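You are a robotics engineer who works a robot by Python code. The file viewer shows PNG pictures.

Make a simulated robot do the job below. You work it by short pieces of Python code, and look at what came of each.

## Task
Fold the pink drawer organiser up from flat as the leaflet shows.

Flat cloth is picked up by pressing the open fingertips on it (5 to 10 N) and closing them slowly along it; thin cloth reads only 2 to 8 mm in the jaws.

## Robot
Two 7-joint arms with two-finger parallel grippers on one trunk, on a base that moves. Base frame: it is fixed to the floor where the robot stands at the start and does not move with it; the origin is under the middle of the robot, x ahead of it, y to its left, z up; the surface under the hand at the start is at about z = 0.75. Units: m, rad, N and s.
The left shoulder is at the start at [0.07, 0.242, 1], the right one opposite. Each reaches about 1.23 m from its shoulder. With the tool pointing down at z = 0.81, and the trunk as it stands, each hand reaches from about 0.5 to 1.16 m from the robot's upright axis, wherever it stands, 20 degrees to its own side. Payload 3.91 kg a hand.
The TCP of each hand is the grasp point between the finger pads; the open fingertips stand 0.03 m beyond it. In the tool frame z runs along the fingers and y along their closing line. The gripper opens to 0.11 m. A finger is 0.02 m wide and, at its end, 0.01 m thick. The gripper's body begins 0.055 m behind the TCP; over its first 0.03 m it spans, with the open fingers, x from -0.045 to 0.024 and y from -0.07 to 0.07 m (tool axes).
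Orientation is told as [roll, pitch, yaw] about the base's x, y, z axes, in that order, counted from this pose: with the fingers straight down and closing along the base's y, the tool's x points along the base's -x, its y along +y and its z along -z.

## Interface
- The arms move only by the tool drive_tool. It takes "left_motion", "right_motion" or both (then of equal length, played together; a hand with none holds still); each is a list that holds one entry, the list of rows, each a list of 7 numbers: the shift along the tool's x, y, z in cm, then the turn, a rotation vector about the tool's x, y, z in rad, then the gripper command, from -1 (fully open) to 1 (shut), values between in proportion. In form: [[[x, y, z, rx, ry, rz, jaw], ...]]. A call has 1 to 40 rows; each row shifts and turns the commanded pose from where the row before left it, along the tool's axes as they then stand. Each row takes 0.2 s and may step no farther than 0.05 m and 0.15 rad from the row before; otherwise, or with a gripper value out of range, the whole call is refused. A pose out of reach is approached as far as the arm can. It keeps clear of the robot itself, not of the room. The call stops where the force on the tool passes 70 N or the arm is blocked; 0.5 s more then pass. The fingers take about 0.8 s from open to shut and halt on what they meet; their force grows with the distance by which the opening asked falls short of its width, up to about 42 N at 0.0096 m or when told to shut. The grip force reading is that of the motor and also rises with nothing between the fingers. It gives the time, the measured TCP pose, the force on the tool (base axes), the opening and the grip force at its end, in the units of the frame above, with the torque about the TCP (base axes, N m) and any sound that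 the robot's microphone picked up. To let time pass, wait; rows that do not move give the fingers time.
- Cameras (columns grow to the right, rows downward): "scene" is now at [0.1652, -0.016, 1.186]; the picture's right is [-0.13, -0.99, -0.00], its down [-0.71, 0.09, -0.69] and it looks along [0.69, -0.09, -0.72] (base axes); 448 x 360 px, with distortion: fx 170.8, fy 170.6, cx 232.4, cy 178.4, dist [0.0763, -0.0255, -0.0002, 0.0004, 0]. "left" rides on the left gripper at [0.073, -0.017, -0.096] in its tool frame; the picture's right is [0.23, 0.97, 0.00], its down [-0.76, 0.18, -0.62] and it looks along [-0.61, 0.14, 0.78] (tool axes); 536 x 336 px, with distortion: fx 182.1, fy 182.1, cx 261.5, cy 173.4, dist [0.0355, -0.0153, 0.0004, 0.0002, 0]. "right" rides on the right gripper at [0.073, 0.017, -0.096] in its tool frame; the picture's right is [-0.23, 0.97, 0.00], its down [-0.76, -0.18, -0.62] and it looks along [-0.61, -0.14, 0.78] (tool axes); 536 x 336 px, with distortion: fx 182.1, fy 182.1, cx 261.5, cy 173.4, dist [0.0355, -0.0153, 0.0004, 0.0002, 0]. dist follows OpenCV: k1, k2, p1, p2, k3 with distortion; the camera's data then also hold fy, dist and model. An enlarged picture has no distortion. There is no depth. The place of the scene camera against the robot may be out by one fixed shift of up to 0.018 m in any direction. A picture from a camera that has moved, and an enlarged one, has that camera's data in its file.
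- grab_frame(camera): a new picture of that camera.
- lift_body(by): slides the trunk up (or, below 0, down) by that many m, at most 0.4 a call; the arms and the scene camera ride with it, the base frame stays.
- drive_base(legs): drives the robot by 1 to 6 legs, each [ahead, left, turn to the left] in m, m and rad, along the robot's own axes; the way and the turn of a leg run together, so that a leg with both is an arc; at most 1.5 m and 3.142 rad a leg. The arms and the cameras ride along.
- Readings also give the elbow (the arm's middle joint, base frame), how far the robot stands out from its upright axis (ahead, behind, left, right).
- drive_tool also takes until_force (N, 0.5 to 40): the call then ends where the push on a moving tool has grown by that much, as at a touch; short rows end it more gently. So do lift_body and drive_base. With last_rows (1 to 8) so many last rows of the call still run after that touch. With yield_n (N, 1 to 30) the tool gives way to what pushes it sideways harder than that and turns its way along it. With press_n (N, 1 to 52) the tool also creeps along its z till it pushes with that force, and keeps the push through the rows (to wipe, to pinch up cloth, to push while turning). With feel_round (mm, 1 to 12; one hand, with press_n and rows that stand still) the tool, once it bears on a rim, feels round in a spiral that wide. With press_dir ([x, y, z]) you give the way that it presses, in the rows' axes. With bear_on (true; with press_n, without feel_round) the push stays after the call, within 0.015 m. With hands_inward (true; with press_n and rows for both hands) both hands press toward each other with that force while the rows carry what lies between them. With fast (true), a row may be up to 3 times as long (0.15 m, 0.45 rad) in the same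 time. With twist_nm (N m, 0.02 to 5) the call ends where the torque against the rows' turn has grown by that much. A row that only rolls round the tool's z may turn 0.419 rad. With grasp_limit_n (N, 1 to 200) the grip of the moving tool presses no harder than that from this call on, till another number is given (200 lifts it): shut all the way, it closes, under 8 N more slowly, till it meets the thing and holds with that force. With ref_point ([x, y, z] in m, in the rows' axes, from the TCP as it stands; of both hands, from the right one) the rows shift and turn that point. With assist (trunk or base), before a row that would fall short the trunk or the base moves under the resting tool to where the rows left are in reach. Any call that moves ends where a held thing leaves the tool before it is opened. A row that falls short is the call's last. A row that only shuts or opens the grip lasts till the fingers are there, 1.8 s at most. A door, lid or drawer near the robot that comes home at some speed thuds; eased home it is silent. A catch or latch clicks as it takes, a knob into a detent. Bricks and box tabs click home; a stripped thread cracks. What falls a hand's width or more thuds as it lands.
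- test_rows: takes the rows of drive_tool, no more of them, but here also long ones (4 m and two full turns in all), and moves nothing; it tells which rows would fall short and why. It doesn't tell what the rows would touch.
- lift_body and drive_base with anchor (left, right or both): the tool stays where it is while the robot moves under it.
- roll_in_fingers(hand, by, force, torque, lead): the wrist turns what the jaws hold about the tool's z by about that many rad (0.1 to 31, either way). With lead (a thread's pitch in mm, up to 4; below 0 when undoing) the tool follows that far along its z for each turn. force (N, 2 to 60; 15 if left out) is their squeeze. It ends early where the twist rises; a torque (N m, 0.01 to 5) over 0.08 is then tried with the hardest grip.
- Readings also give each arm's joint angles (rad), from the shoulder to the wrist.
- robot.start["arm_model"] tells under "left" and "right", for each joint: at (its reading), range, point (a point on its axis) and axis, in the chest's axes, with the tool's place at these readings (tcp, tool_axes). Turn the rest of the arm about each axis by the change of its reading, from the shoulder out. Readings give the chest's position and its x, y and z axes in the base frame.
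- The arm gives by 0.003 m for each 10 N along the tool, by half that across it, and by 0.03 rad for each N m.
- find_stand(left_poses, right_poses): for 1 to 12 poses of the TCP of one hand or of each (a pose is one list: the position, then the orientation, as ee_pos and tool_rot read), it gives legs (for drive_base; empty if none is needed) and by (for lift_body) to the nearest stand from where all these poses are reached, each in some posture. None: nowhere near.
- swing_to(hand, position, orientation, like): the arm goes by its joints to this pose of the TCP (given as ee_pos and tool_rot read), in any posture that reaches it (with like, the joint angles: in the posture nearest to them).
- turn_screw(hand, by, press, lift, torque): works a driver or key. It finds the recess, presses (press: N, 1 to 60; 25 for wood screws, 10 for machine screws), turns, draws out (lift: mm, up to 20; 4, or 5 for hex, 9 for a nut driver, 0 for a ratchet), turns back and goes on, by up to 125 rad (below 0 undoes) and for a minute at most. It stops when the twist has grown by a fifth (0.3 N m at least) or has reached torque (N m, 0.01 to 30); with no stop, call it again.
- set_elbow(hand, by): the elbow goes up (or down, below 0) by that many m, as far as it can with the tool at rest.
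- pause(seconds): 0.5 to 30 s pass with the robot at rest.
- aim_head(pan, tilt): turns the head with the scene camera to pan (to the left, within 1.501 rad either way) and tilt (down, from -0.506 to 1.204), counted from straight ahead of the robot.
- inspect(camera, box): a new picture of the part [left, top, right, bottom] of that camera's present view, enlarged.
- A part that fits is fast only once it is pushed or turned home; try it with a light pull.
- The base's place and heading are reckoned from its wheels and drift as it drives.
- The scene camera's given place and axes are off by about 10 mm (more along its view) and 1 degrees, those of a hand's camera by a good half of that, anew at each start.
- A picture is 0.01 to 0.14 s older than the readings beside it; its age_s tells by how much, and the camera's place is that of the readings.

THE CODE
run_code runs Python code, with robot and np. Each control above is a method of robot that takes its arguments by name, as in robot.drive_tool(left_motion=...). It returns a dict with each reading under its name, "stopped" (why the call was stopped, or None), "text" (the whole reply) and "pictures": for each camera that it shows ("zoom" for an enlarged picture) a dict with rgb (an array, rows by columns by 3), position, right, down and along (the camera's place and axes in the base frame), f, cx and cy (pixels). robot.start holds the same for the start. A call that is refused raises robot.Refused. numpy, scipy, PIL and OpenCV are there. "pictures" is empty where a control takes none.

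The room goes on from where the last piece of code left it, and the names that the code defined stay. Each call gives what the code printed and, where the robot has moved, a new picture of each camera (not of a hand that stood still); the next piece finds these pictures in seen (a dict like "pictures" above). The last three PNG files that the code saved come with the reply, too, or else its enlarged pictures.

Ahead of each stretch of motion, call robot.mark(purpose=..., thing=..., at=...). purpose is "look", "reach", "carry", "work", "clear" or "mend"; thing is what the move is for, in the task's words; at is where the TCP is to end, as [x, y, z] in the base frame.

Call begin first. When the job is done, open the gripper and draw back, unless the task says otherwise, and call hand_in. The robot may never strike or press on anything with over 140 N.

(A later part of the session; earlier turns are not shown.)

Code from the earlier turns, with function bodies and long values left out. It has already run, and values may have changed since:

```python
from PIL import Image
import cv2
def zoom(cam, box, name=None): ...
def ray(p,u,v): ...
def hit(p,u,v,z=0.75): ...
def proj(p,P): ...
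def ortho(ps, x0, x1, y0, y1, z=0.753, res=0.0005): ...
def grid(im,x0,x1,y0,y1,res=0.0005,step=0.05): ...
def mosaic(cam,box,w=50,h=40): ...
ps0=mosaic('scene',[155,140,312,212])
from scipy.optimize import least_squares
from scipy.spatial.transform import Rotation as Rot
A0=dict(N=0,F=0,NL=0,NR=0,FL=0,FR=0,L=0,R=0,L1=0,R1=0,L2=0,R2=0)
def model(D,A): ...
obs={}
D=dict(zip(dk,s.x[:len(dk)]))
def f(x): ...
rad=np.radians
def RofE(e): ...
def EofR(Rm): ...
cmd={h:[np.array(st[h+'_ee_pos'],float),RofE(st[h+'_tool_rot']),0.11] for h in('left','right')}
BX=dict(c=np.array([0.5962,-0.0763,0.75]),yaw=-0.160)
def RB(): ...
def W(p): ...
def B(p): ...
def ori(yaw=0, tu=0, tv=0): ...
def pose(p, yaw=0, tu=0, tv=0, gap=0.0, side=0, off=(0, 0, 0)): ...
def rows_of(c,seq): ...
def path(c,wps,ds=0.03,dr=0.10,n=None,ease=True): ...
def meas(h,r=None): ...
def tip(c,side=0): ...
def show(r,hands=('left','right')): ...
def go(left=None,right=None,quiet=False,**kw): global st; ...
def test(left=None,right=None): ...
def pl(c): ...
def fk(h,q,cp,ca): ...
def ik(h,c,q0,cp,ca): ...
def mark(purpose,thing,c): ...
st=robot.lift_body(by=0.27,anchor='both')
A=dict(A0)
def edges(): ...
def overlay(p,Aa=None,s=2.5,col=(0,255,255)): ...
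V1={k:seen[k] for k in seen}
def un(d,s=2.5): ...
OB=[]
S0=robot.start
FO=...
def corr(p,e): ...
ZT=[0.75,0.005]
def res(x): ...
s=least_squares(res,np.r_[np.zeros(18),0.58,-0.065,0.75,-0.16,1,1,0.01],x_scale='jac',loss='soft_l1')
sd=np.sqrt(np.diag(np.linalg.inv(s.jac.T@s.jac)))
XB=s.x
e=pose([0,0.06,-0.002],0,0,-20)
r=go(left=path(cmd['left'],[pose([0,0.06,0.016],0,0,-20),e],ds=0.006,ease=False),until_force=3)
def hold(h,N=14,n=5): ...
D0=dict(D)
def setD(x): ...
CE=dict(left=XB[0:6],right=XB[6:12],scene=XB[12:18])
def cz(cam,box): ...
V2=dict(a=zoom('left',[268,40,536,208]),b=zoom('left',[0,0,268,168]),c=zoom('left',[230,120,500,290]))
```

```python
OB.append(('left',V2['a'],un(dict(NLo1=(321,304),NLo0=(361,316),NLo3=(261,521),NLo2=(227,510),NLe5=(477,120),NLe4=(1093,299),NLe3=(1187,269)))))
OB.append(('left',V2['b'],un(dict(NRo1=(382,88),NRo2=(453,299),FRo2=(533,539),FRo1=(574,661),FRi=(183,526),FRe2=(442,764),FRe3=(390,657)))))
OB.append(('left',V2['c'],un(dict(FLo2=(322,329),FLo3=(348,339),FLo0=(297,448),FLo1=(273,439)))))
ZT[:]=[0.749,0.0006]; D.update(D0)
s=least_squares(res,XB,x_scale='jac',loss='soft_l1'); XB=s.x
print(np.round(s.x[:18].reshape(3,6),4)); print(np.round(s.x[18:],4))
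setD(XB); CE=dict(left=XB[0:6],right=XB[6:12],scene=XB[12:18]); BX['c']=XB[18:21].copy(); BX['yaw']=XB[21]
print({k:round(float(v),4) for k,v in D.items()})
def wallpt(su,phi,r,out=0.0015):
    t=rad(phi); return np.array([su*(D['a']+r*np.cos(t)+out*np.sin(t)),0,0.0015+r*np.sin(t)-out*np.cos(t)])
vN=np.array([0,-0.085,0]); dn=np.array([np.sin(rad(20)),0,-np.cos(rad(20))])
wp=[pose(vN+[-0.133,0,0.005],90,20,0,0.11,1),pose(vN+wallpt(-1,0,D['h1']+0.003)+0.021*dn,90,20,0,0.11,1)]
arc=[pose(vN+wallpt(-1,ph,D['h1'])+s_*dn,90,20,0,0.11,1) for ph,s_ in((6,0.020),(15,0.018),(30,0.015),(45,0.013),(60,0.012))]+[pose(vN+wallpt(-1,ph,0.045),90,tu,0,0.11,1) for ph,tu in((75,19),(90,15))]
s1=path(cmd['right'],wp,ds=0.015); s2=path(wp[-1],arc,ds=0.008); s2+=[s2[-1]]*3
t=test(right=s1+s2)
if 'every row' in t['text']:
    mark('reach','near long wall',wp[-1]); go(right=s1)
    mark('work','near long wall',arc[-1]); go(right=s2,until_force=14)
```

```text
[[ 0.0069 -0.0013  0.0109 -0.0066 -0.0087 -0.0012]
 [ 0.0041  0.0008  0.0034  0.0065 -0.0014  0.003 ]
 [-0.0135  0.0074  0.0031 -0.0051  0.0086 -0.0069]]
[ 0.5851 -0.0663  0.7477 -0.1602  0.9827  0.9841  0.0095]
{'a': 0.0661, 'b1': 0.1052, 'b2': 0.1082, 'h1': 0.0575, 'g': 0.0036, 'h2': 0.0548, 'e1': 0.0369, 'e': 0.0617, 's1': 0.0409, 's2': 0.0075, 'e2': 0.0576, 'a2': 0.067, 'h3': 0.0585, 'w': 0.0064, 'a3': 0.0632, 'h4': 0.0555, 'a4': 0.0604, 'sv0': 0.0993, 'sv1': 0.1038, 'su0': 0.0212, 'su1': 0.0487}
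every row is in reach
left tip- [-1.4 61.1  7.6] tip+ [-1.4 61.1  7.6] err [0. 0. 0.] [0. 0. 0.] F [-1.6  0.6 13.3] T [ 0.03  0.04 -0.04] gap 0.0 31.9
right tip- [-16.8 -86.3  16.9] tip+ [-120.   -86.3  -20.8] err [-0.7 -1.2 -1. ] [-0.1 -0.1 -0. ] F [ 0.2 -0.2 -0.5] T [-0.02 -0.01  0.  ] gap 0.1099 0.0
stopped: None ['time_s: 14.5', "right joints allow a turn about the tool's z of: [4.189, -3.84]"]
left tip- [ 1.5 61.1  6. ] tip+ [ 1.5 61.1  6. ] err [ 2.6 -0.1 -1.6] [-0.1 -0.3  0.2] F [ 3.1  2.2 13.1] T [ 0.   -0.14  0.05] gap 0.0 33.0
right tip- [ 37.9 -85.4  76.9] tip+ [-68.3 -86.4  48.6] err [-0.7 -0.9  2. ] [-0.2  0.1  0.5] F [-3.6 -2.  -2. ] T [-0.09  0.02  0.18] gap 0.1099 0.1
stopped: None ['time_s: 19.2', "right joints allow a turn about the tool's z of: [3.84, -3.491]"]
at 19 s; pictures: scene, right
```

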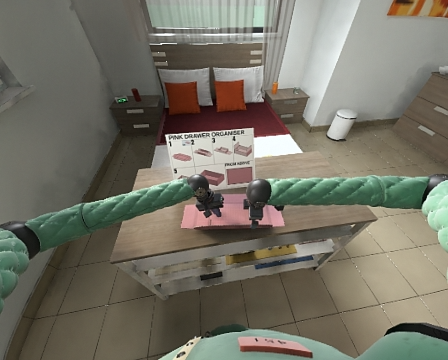

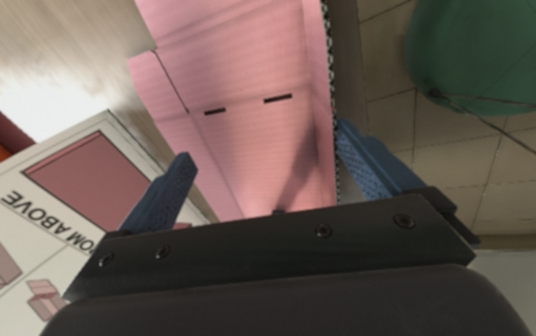

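```python
def cg(cam): return corr(robot.grab_frame(camera=cam)['pictures'][cam],CE[cam])
def look(Aa=None,sb=(180,175,290,250),ov=True):
    global LV
    LV=dict(left=cg('left'),right=cg('right'),scene=cz('scene',list(sb)))
    for k,n in zip(LV,'abc'):
        Image.fromarray(overlay(LV[k],Aa) if ov else cv2.resize(LV[k]['rgb'],None,fx=2.5,fy=2.5,interpolation=cv2.INTER_CUBIC)).save(n+'.png')
A['N']=90; look()
```

```text
at 19 s; pictures: a.png, b.png, c.png
```

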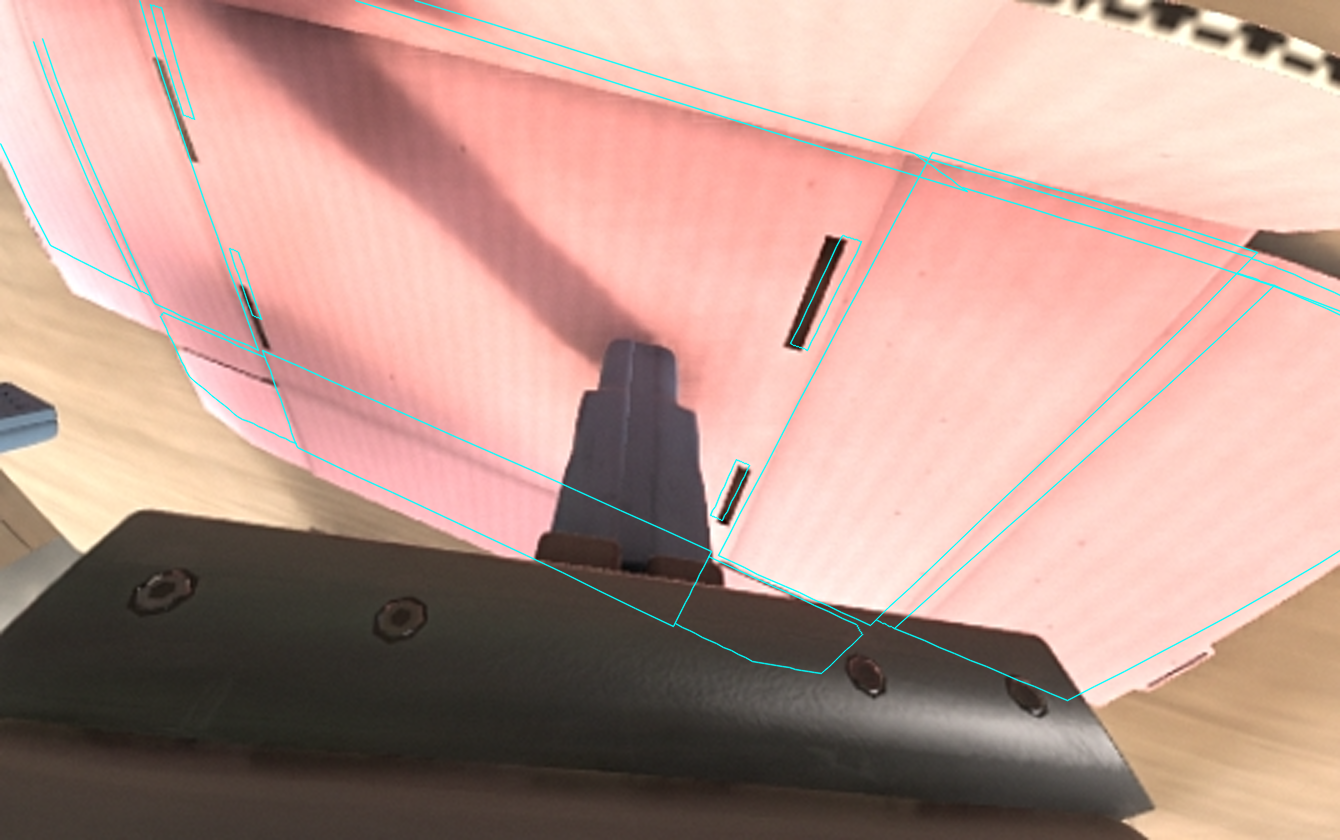

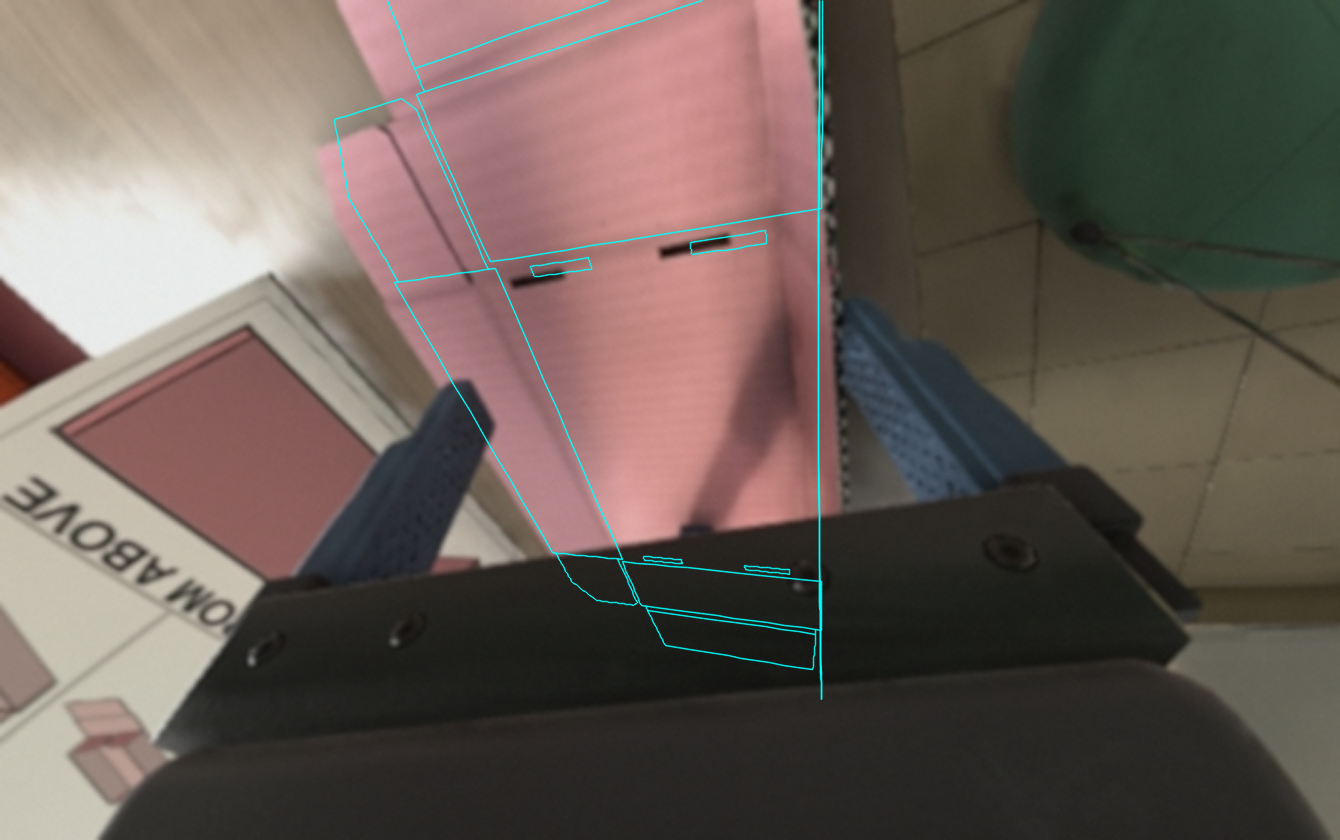

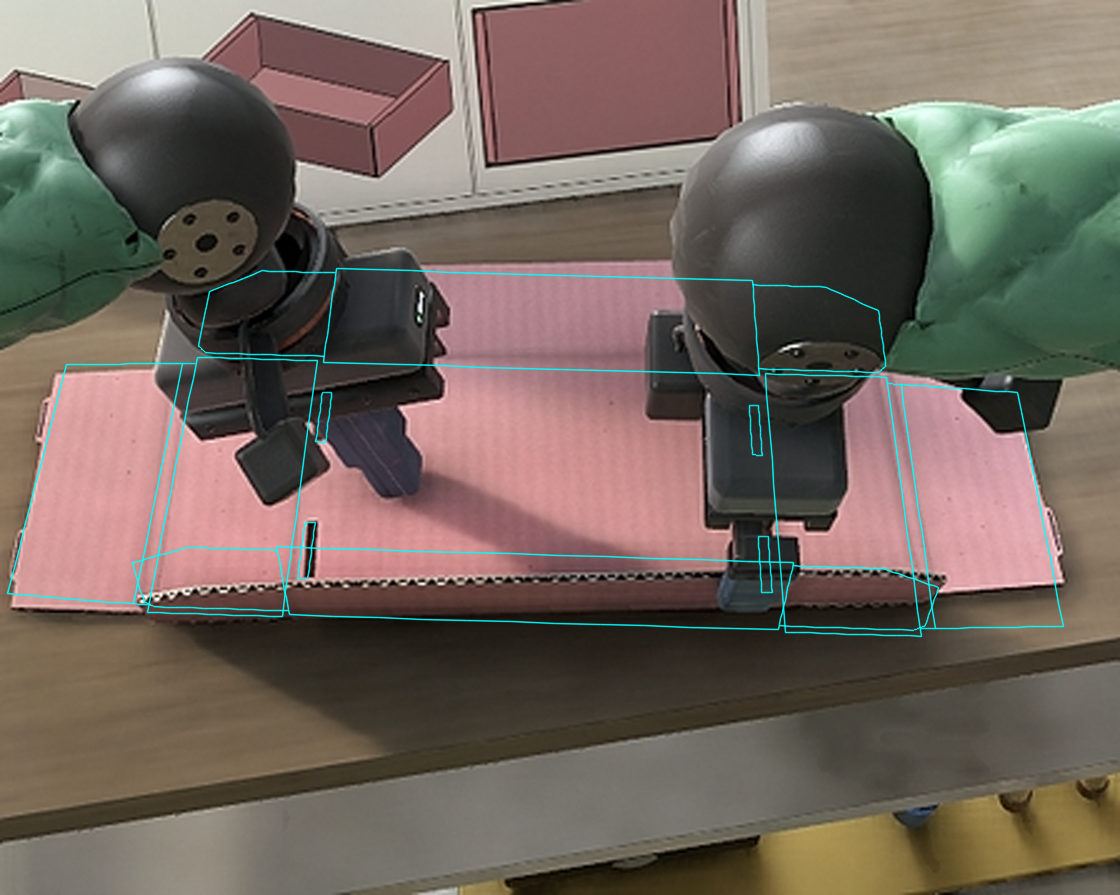

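```python
def fit(picks,free=(),pose_free=True,apply=True,pics=None):
    pics=pics or LV
    def f(x):
        Aa=dict(A); Aa.update(zip(free,x[3:])); P=model(D,Aa); Rm=Rot.from_euler('z',x[2]).as_matrix(); out=[]
        for c,o in picks.items():
            for k,uv in un(o).items():
                X=Rm@P[k]+[x[0],x[1],BX['c'][2]+(0.003 if P[k][2]<0.002 else 0.0015)]
                out+=list((proj(pics[c],X)-uv)/(1.5 if c=='scene' else 1))
        w=0.05 if pose_free else 1e-5
        return np.r_[out,(x[:2]-BX['c'][:2])/w,(x[2]-BX['yaw'])/w/10]
    s=least_squares(f,np.r_[BX['c'][:2],BX['yaw'],[A[k] for k in free]],x_scale='jac',loss='soft_l1')
    print('shift mm',np.round((s.x[:2]-BX['c'][:2])*1000,1),'dyaw',round(np.degrees(s.x[2]-BX['yaw']),2),dict(zip(free,np.round(s.x[3:],1).tolist())),'res',np.round(s.fun[:-3],1))
    if apply: BX['c'][:2]=s.x[:2]; BX['yaw']=s.x[2]; A.update(zip(free,s.x[3:]))
fit(dict(left=dict(NLo1=(827,236),NLo0=(847,239),NLo3=(800,351),NLo2=(783,347),FLo2=(740,465),FLo3=(751,468),FLo0=(726,525),FLo1=(716,521),NRo1=(162,60),NRo2=(198,162),FRo2=(247,286),FRo1=(270,349),FRi=(72,292),FLi=(1098,707)),
 right=dict(NRo0=(729,234),NRo1=(732,245),NRo2=(661,259),NRo3=(658,248),FRo0=(509,279),FRo1=(514,289),FRe2=(316,150)),
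 scene=dict(NLi=(10,607),FLi=(55,375),NRi=(1063,582),NLw=(283,584),NRw=(790,572))),free=['N'])
print(BX); show(st)
```

```text
shift mm [ 6.7 -0.7] dyaw 3.3 {'N': 74.5} res [ 0.4  0.1  0.4  1.   0.7 -0.   0.8 -0.5 -0.3 -0.6  0.7  0.2  1.3 -0.1  0.5 -0.4  3.4 -0.5  3.5 -0.1  2.3 -0.3  2.6 -0.4  2.3 -1.6 -1.6 -4.1 -0.3 -1.8 -0.7
 -1.1 -0.4 -0.8 -0.5 -1.1 -0.3 -0.7 -0.4 -0.7  0.  -0.5  0.4 -0.   0.3  0.  -0.5  0.5  0.1 -0.1  3.4  0. ]
{'c': array([ 0.59180011, -0.06695789,  0.74767773]), 'yaw': np.float64(-0.10265302262595921)}
left tip- [-1.8 60.9  6. ] tip+ [-1.8 60.9  6. ] err [ 2.6 -0.2 -1.6] [-0.1 -0.3  0.2] F [ 3.2  2.  13.1] T [-0.01 -0.14  0.05] gap 0.0 33.0
right tip- [ 26.1 -87.5  76.9] tip+ [-79.9 -82.3  48.6] err [-0.7 -0.9  2. ] [-0.2  0.1  0.5] F [-3.7 -1.8 -2. ] T [-0.09  0.02  0.18] gap 0.1099 0.1
stopped: None ['time_s: 19.2', "right joints allow a turn about the tool's z of: [3.84, -3.491]"]
at 19 s; pictures: none, as the robot has not moved
```

```python
def sync(h): cmd[h][:2]=meas(h)[:2]
def V(v): return np.array([0,v,0.])
arc=[pose(V(v)+wallpt(-1,ph,0.046),90,tu,0,0.11,1) for ph,tu,v in((88,12,-0.076),(102,9,-0.07),(116,6,-0.068))]
mark('work','near long wall',arc[-1])
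hold('left',28,4)
s2=path(cmd['right'],arc,ds=0.006); go(right=s2+[s2[-1]]*3)
A['N']=116; look(); im1=overlay(LV['right'],s=1.5)
back=[pose(V(-0.068)+wallpt(-1,ph,0.047),90,6,0,0.11,1) for ph in(102,88)]
s2=path(cmd['right'],back,ds=0.008); go(right=s2+[s2[-1]]*3)
A['N']=88; look(); Image.fromarray(np.vstack([im1,overlay(LV['right'],s=1.5)])).save('a.png')
```

```text
left tip- [-2.8 60.6  5.1] tip+ [-2.8 60.6  5.1] err [0. 0. 0.] [0. 0. 0.] F [ 3.7  2.1 29. ] T [-0.03 -0.09  0.03] gap 0.0 32.4
right tip- [ 26.4 -87.2  77. ] tip+ [-79.6 -82.1  48.5] err [-0.5 -0.5  2. ] [-0.3  0.   0.4] F [-3.9 -3.5 -0.8] T [-0.11  0.12  0.2 ] gap 0.1099 0.4
stopped: None ['time_s: 20.3', "left joints allow a turn about the tool's z of: [4.189, -2.618]"]
left tip- [-2.8 60.6  5.1] tip+ [-2.8 60.6  5.1] err [0. 0. 0.] [0. 0. 0.] F [ 4.   1.6 29.4] T [-0.03 -0.08  0.03] gap 0.0 32.9
right tip- [ 60.1 -68.5  55.7] tip+ [-49.2 -68.7  44.6] err [-1.8 -0.6  0.9] [-0.   0.2  0.1] F [-3.6 -3.   0.7] T [-0.17  0.25  0.14] gap 0.1099 0.0
stopped: None ['time_s: 22.9', "right joints allow a turn about the tool's z of: [3.665, -3.316]"]
left tip- [-2.8 60.6  5.1] tip+ [-2.8 60.6  5.1] err [0. 0. 0.] [0. 0. 0.] F [ 4.4  1.3 28.1] T [-0.03 -0.08  0.03] gap 0.0 32.8
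right tip- [ 40.2 -68.3  60.5] tip+ [-69.1 -68.4  49.4] err [ 0.2 -0.4  0.8] [0.1 0.2 0. ] F [-1.4  0.3  0.4] T [ 0.03  0.09 -0.01] gap 0.1099 0.1
stopped: None ['time_s: 24.4', "right joints allow a turn about the tool's z of: [3.491, -3.316]"]
at 24 s; pictures: scene, right, b.png, c.png, a.png
```

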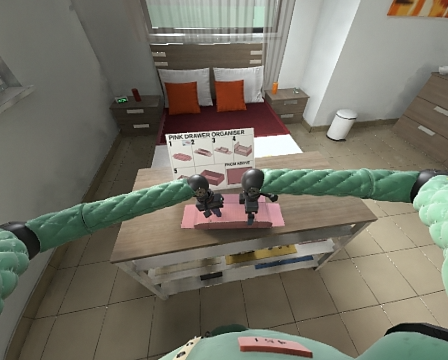

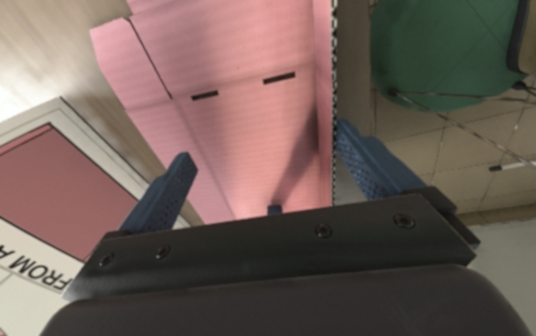

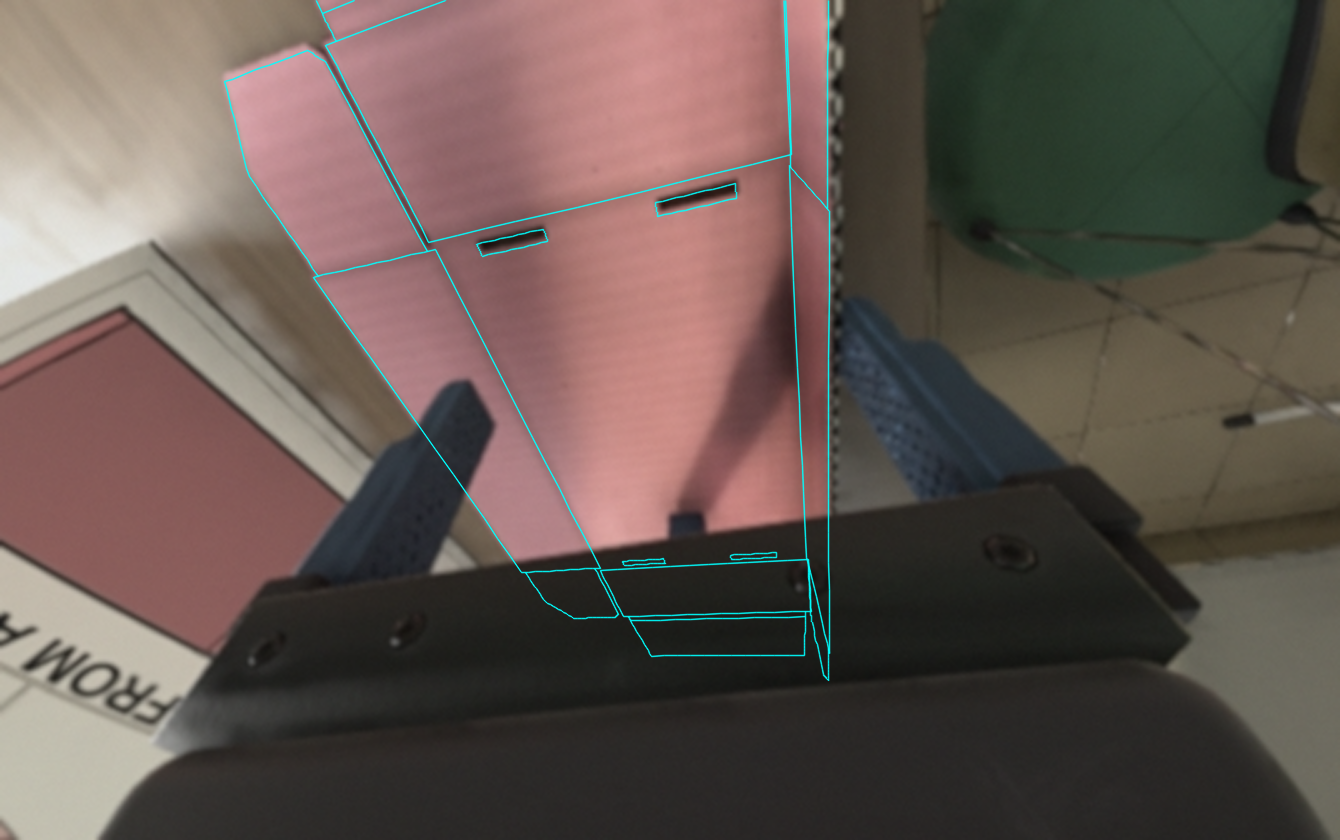

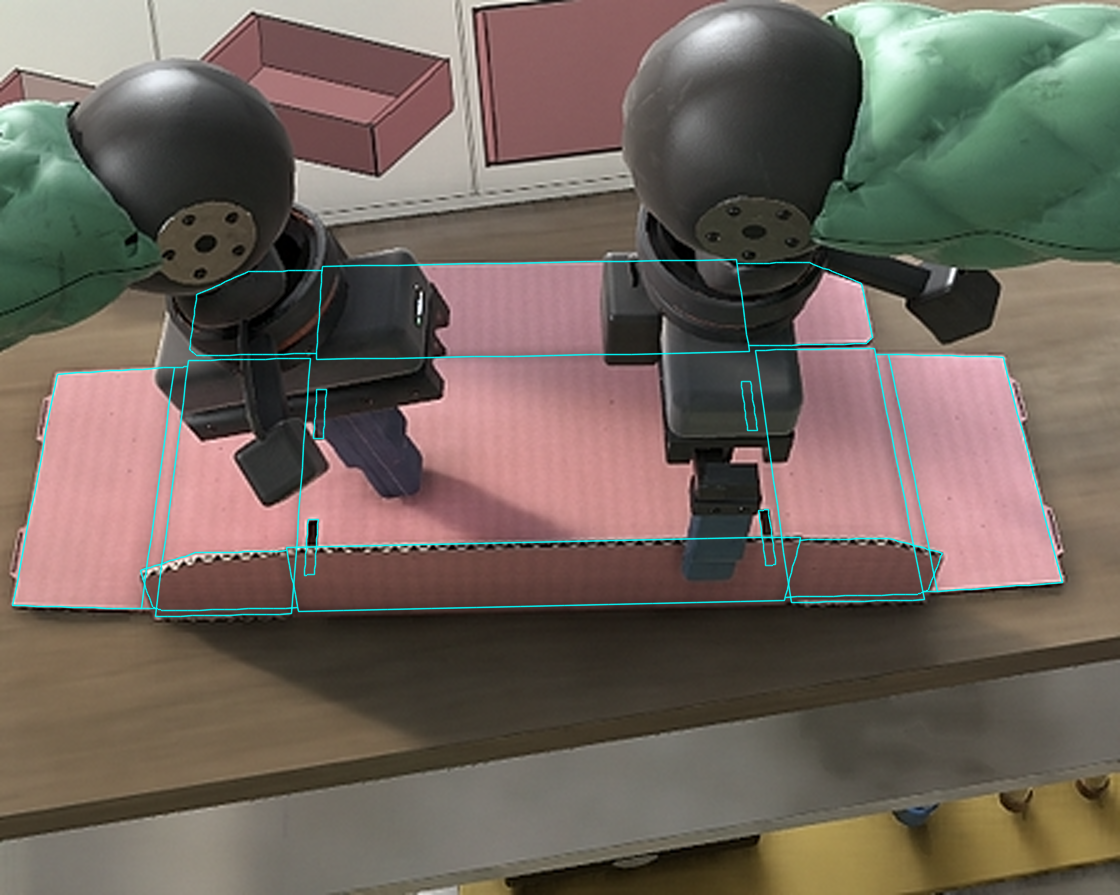

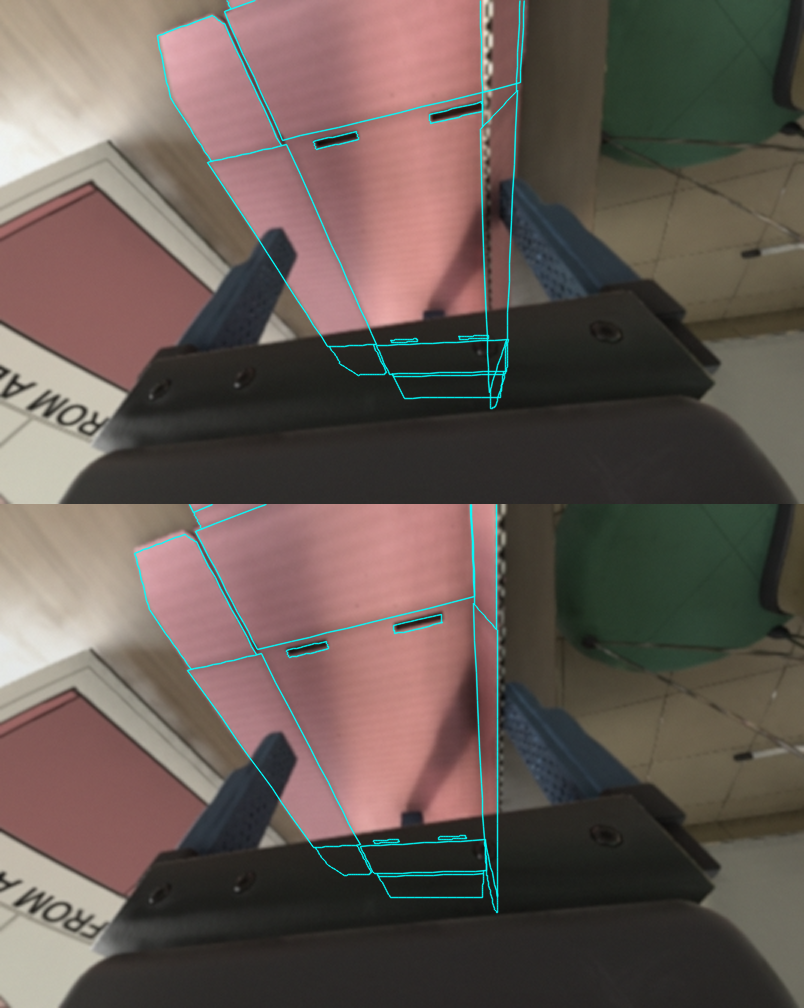

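```python
arc=[pose(V(-0.068)+wallpt(-1,ph,0.047),90,tu,0,0.11,1) for ph,tu in((100,5),(112,4),(125,3),(138,2))]
mark('work','near long wall',arc[-1])
s2=path(cmd['right'],arc,ds=0.008); go(right=s2+[s2[-1]]*3)
A['N']=136; look(); im1=overlay(LV['right'],s=1.5)
back=[pose(V(-0.068)+wallpt(-1,ph,r_),90,2,0,0.11,1) for ph,r_ in((120,0.047),(100,0.048),(80,0.051))]
s2=path(cmd['right'],back,ds=0.012); go(right=s2+[s2[-1]]*3)
A['N']=88; look(); Image.fromarray(np.vstack([im1,overlay(LV['right'],s=1.5)])).save('a.png')
```

```text
left tip- [-2.9 60.6  5.1] tip+ [-2.9 60.6  5.1] err [-0.1 -0.   0. ] [0. 0. 0.] F [ 3.7  0.8 27.5] T [-0.05 -0.08  0.04] gap 0.0 32.5
right tip- [ 75.4 -69.8  40.8] tip+ [-34.5 -70.   37.6] err [-2.2 -2.   3.3] [0.2 0.3 0.1] F [-4.7  0.3  3.8] T [ 0.02  0.35 -0.01] gap 0.1099 0.1
stopped: None ['time_s: 26.5', "right joints allow a turn about the tool's z of: [3.665, -2.967]"]
left tip- [-2.9 60.6  5.1] tip+ [-2.9 60.6  5.1] err [-0.1 -0.   0. ] [0. 0. 0.] F [ 3.7  1.2 29.2] T [-0.05 -0.11  0.01] gap 0.0 32.2
right tip- [ 32.7 -70.1  55.8] tip+ [-77.2 -70.4  51.5] err [-0.9 -2.3  0.3] [ 0.1 -0.2  0.2] F [-1.2  0.2 -0.8] T [-0.01 -0.    0.  ] gap 0.1099 0.1
stopped: None ['time_s: 28.4', "right joints allow a turn about the tool's z of: [3.491, -2.967]"]
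at 28 s; pictures: scene, right, b.png, c.png, a.png
```

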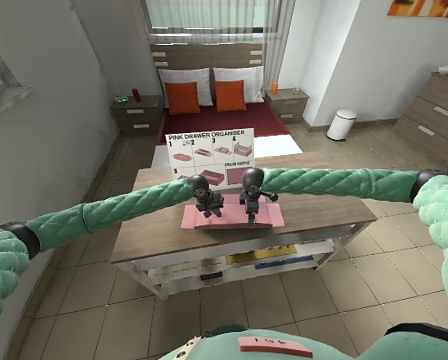

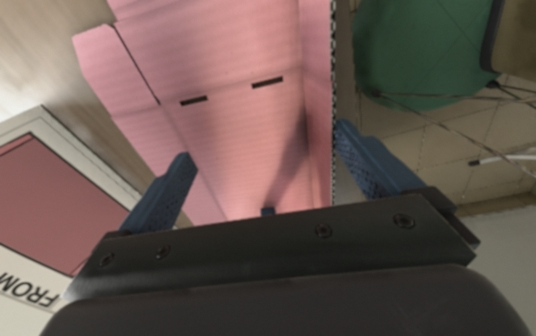

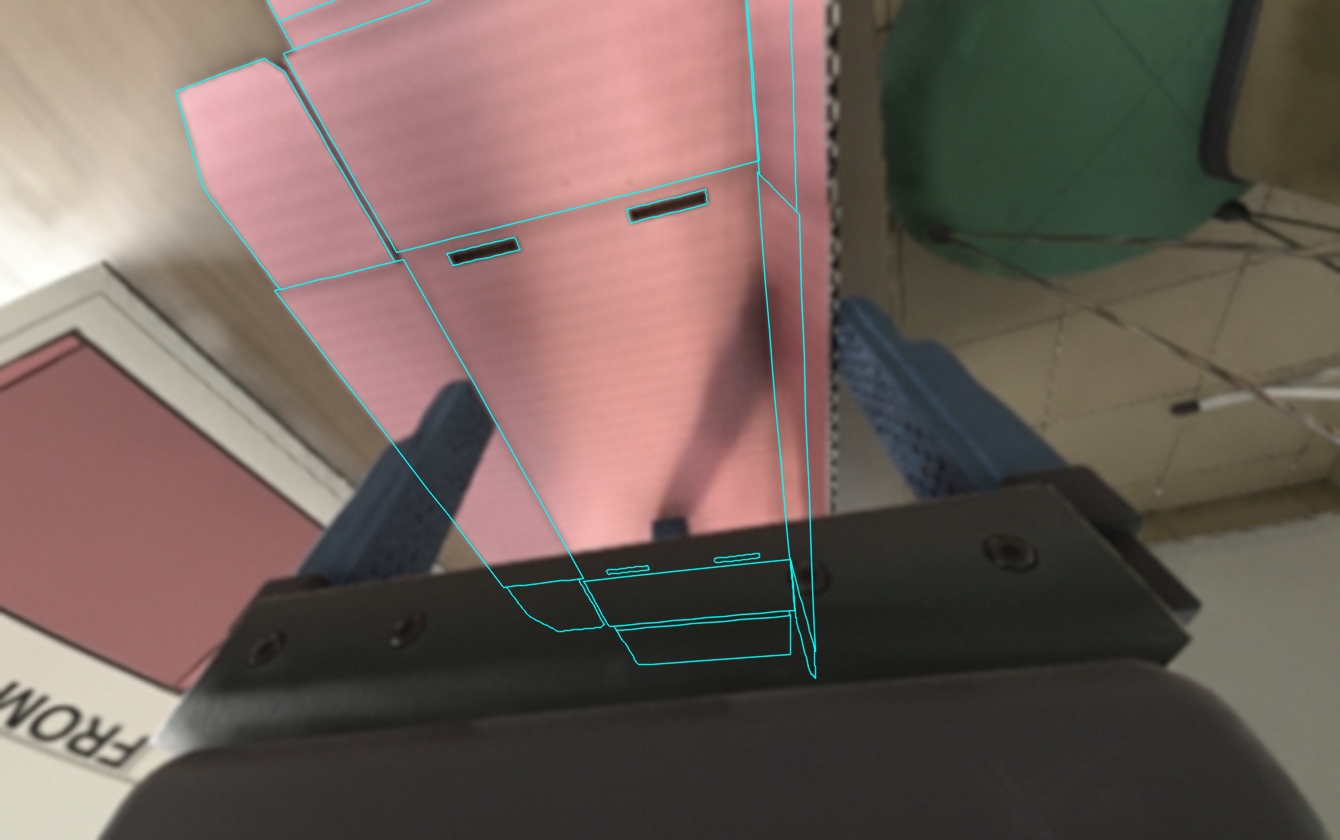

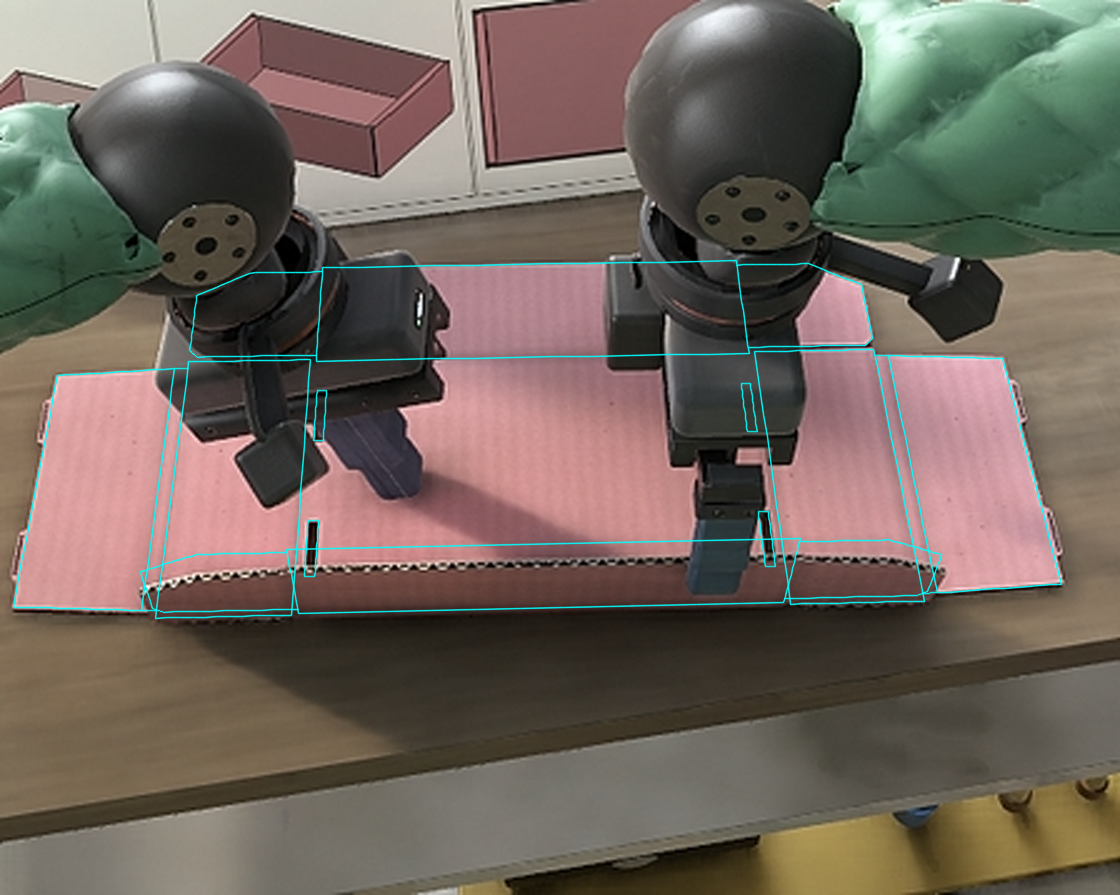

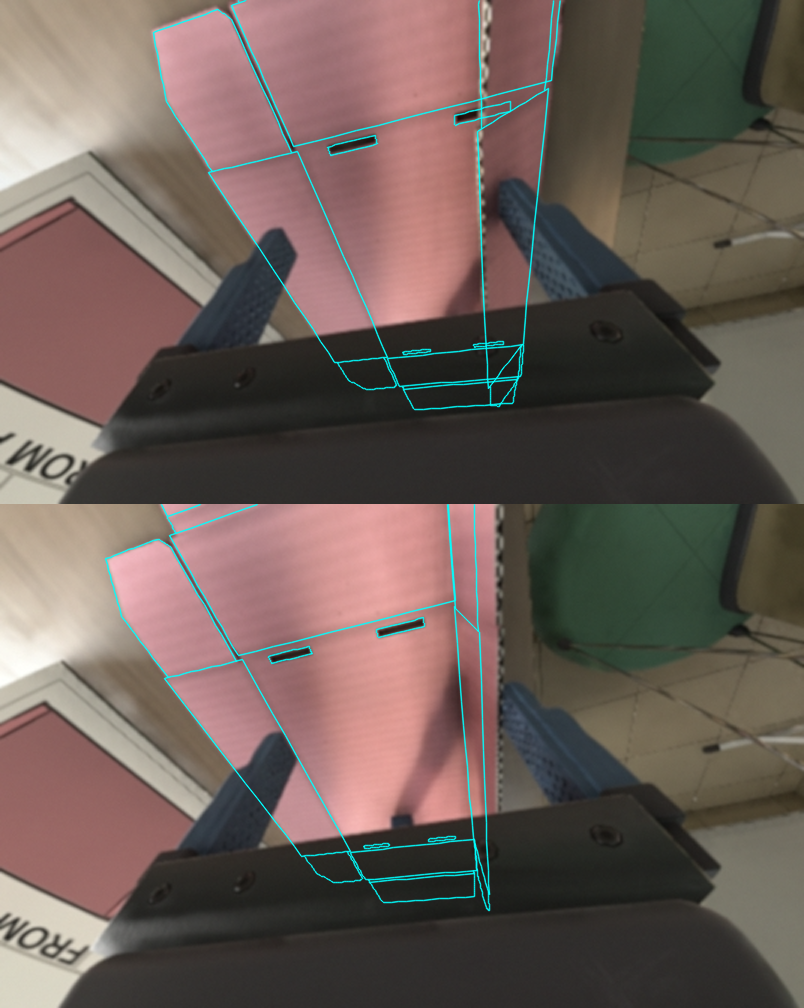

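```python
for t_ in (2,4):
    st=robot.pause(seconds=t_); show(st,['right'])
print(st['text'])
```

```text
right tip- [ 32.8 -70.1  55.8] tip+ [-77.1 -70.4  51.5] err [-0.8 -2.3  0.3] [ 0.1 -0.2  0.2] F [-1.7 -0.3  0.2] T [-0.05  0.01  0.04] gap 0.1099 0.1
stopped: None ['time_s: 30.4']
right tip- [ 32.8 -70.2  55.8] tip+ [-77.  -70.5  51.5] err [-0.8 -2.4  0.3] [ 0.1 -0.2  0.2] F [-1.6  0.3  0.2] T [ 0.01 -0.03 -0.01] gap 0.1099 0.1
stopped: None ['time_s: 34.4']
time_s: 34.4
left_ee_pos: [0.5963, 0.0038, 0.781]
left_tool_rot: [-0.35, -0.009, -0.157]
left_contact_force: [3.2, 1.1, 27.5]
left_mean force: [3.67, 0.56, 28.31]
left_still pressing with: 28
left_torque: [-0.04, -0.05, 0.05]
left_finger_gap: 0.0
left_finger_force: 32.4
left_joint angles: [0.887, 0.644, -1.379, 1.976, 1.129, -1.241, 1.094]
left_elbow: [0.4228, 0.5374, 0.9894]
right_ee_pos: [0.5614, -0.1346, 0.8313]
right_tool_rot: [-0.039, -0.002, 1.471]
right_contact_force: [-1.6, 0.5, 0.2]
right_mean force: [-0.77, -0.11, -0.21]
right_torque: [0.01, -0.03, -0.01]
right_finger_gap: 0.1099
right_finger_force: 0.1
right_joint angles: [1.031, 0.82, -1.496, 2.182, 1.042, -1.511, -0.106]
right_elbow: [0.4099, -0.6145, 1.0726]
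trunk travel left (down, up): [-0.715, 0.225]
robot x, y, heading: [0.0022, 0.0003, 0.001]
stands out: [0.664, 0.27, 0.622, 0.695]
chest position: [0.0087, -0.0003, 1.2701]
chest axes: [[1.0, 0.0, -0.0068], [0.0, 1.0, 0.0006], [0.0068, -0.0006, 1.0]]
head pan, tilt: [-0.131, 0.792]
at 34 s; pictures: scene
```

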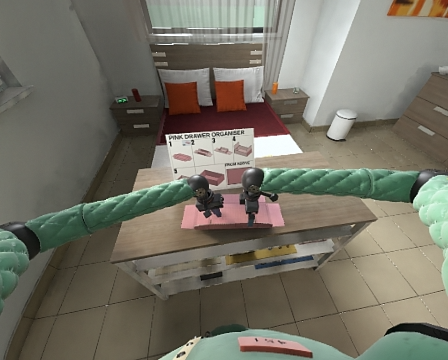

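```python
def show(r,hands=('left','right')):
    for h in hands:
        m=meas(h,r); mf=r.get(h+'_mean force')
        print(h,'tip-',np.round(tip(m,-1)*1000,1),'tip+',np.round(tip(m,1)*1000,1),'err',np.round(RB().T@(m[0]-cmd[h][0])*1000,1),np.round(np.degrees(Rot.from_matrix(m[1]@cmd[h][1].T).as_rotvec()),1),'Fm' if mf is not None else 'F',np.round(RB().T@np.array(mf if mf is not None else r[h+'_contact_force']),1),'T',np.round(RB().T@np.array(r[h+'_torque']),2),'gap',r[h+'_finger_gap'],r[h+'_finger_force'])
    print('   ',[l for l in r['text'].split('\n') if not l.startswith(('left_','right_','trunk','robot x','stands','chest','head','left joints','right joints'))])
sync('right')
uE=D['a']+D['h1']
wp=[pose([-0.082,-0.068,0.066],90,1,0,0.11,1),pose([0.085,-0.05,0.055],90,-2,0,0.11,-1),pose([uE+0.007,-0.04,0.012],90,-4,0,0.11,-1)]
s1=path(cmd['right'],wp,ds=0.02)
t=test(right=s1)
if 'every row' in t['text']:
    e=pose([uE+0.005,-0.04,-0.003],90,-4,0,0.11,-1)
    mark('reach','far long wall',e); go(right=s1); sync('right')
    go(right=path(cmd['right'],[e],ds=0.002,ease=False),until_force=2.5)
A['N']=68; look()
```

```text
every row is in reach
left tip- [-3.1 60.5  5.2] tip+ [-3.1 60.5  5.2] err [-0.2 -0.   0. ] [-0.   0.1 -0. ] F [ 3.7  0.8 28.1] T [-0.07 -0.05  0.01] gap 0.0 32.5
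right tip- [130.5 -40.   12.8] tip+ [ 20.9 -39.6  20.8] err [0.  0.3 1. ] [-0.3  0.2 -0.2] F [-0.5  0.1  1.3] T [-0.02 -0.04  0.  ] gap 0.1099 0.0
    ['time_s: 36.5']
left tip- [-3.2 60.5  5.2] tip+ [-3.2 60.5  5.2] err [-0.3 -0.   0. ] [-0.   0.1 -0. ] F [ 3.1 -0.2 28.4] T [-0.08 -0.07  0.02] gap 0.0 32.2
right tip- [129.  -38.9   2.7] tip+ [ 19.4 -38.5  10.7] err [0. 0. 0.] [0. 0. 0.] F [ 0.1 -0.5  0.3] T [ 0.01 -0.05 -0.01] gap 0.1099 0.0
    ['time_s: 38.5', "stopped in row 7 (right hand): the force on the tool changed by as much as was asked; the commanded pose now lies on the row's line, as far along as the tool got"]
at 38 s; pictures: scene, right, a.png, b.png, c.png
```

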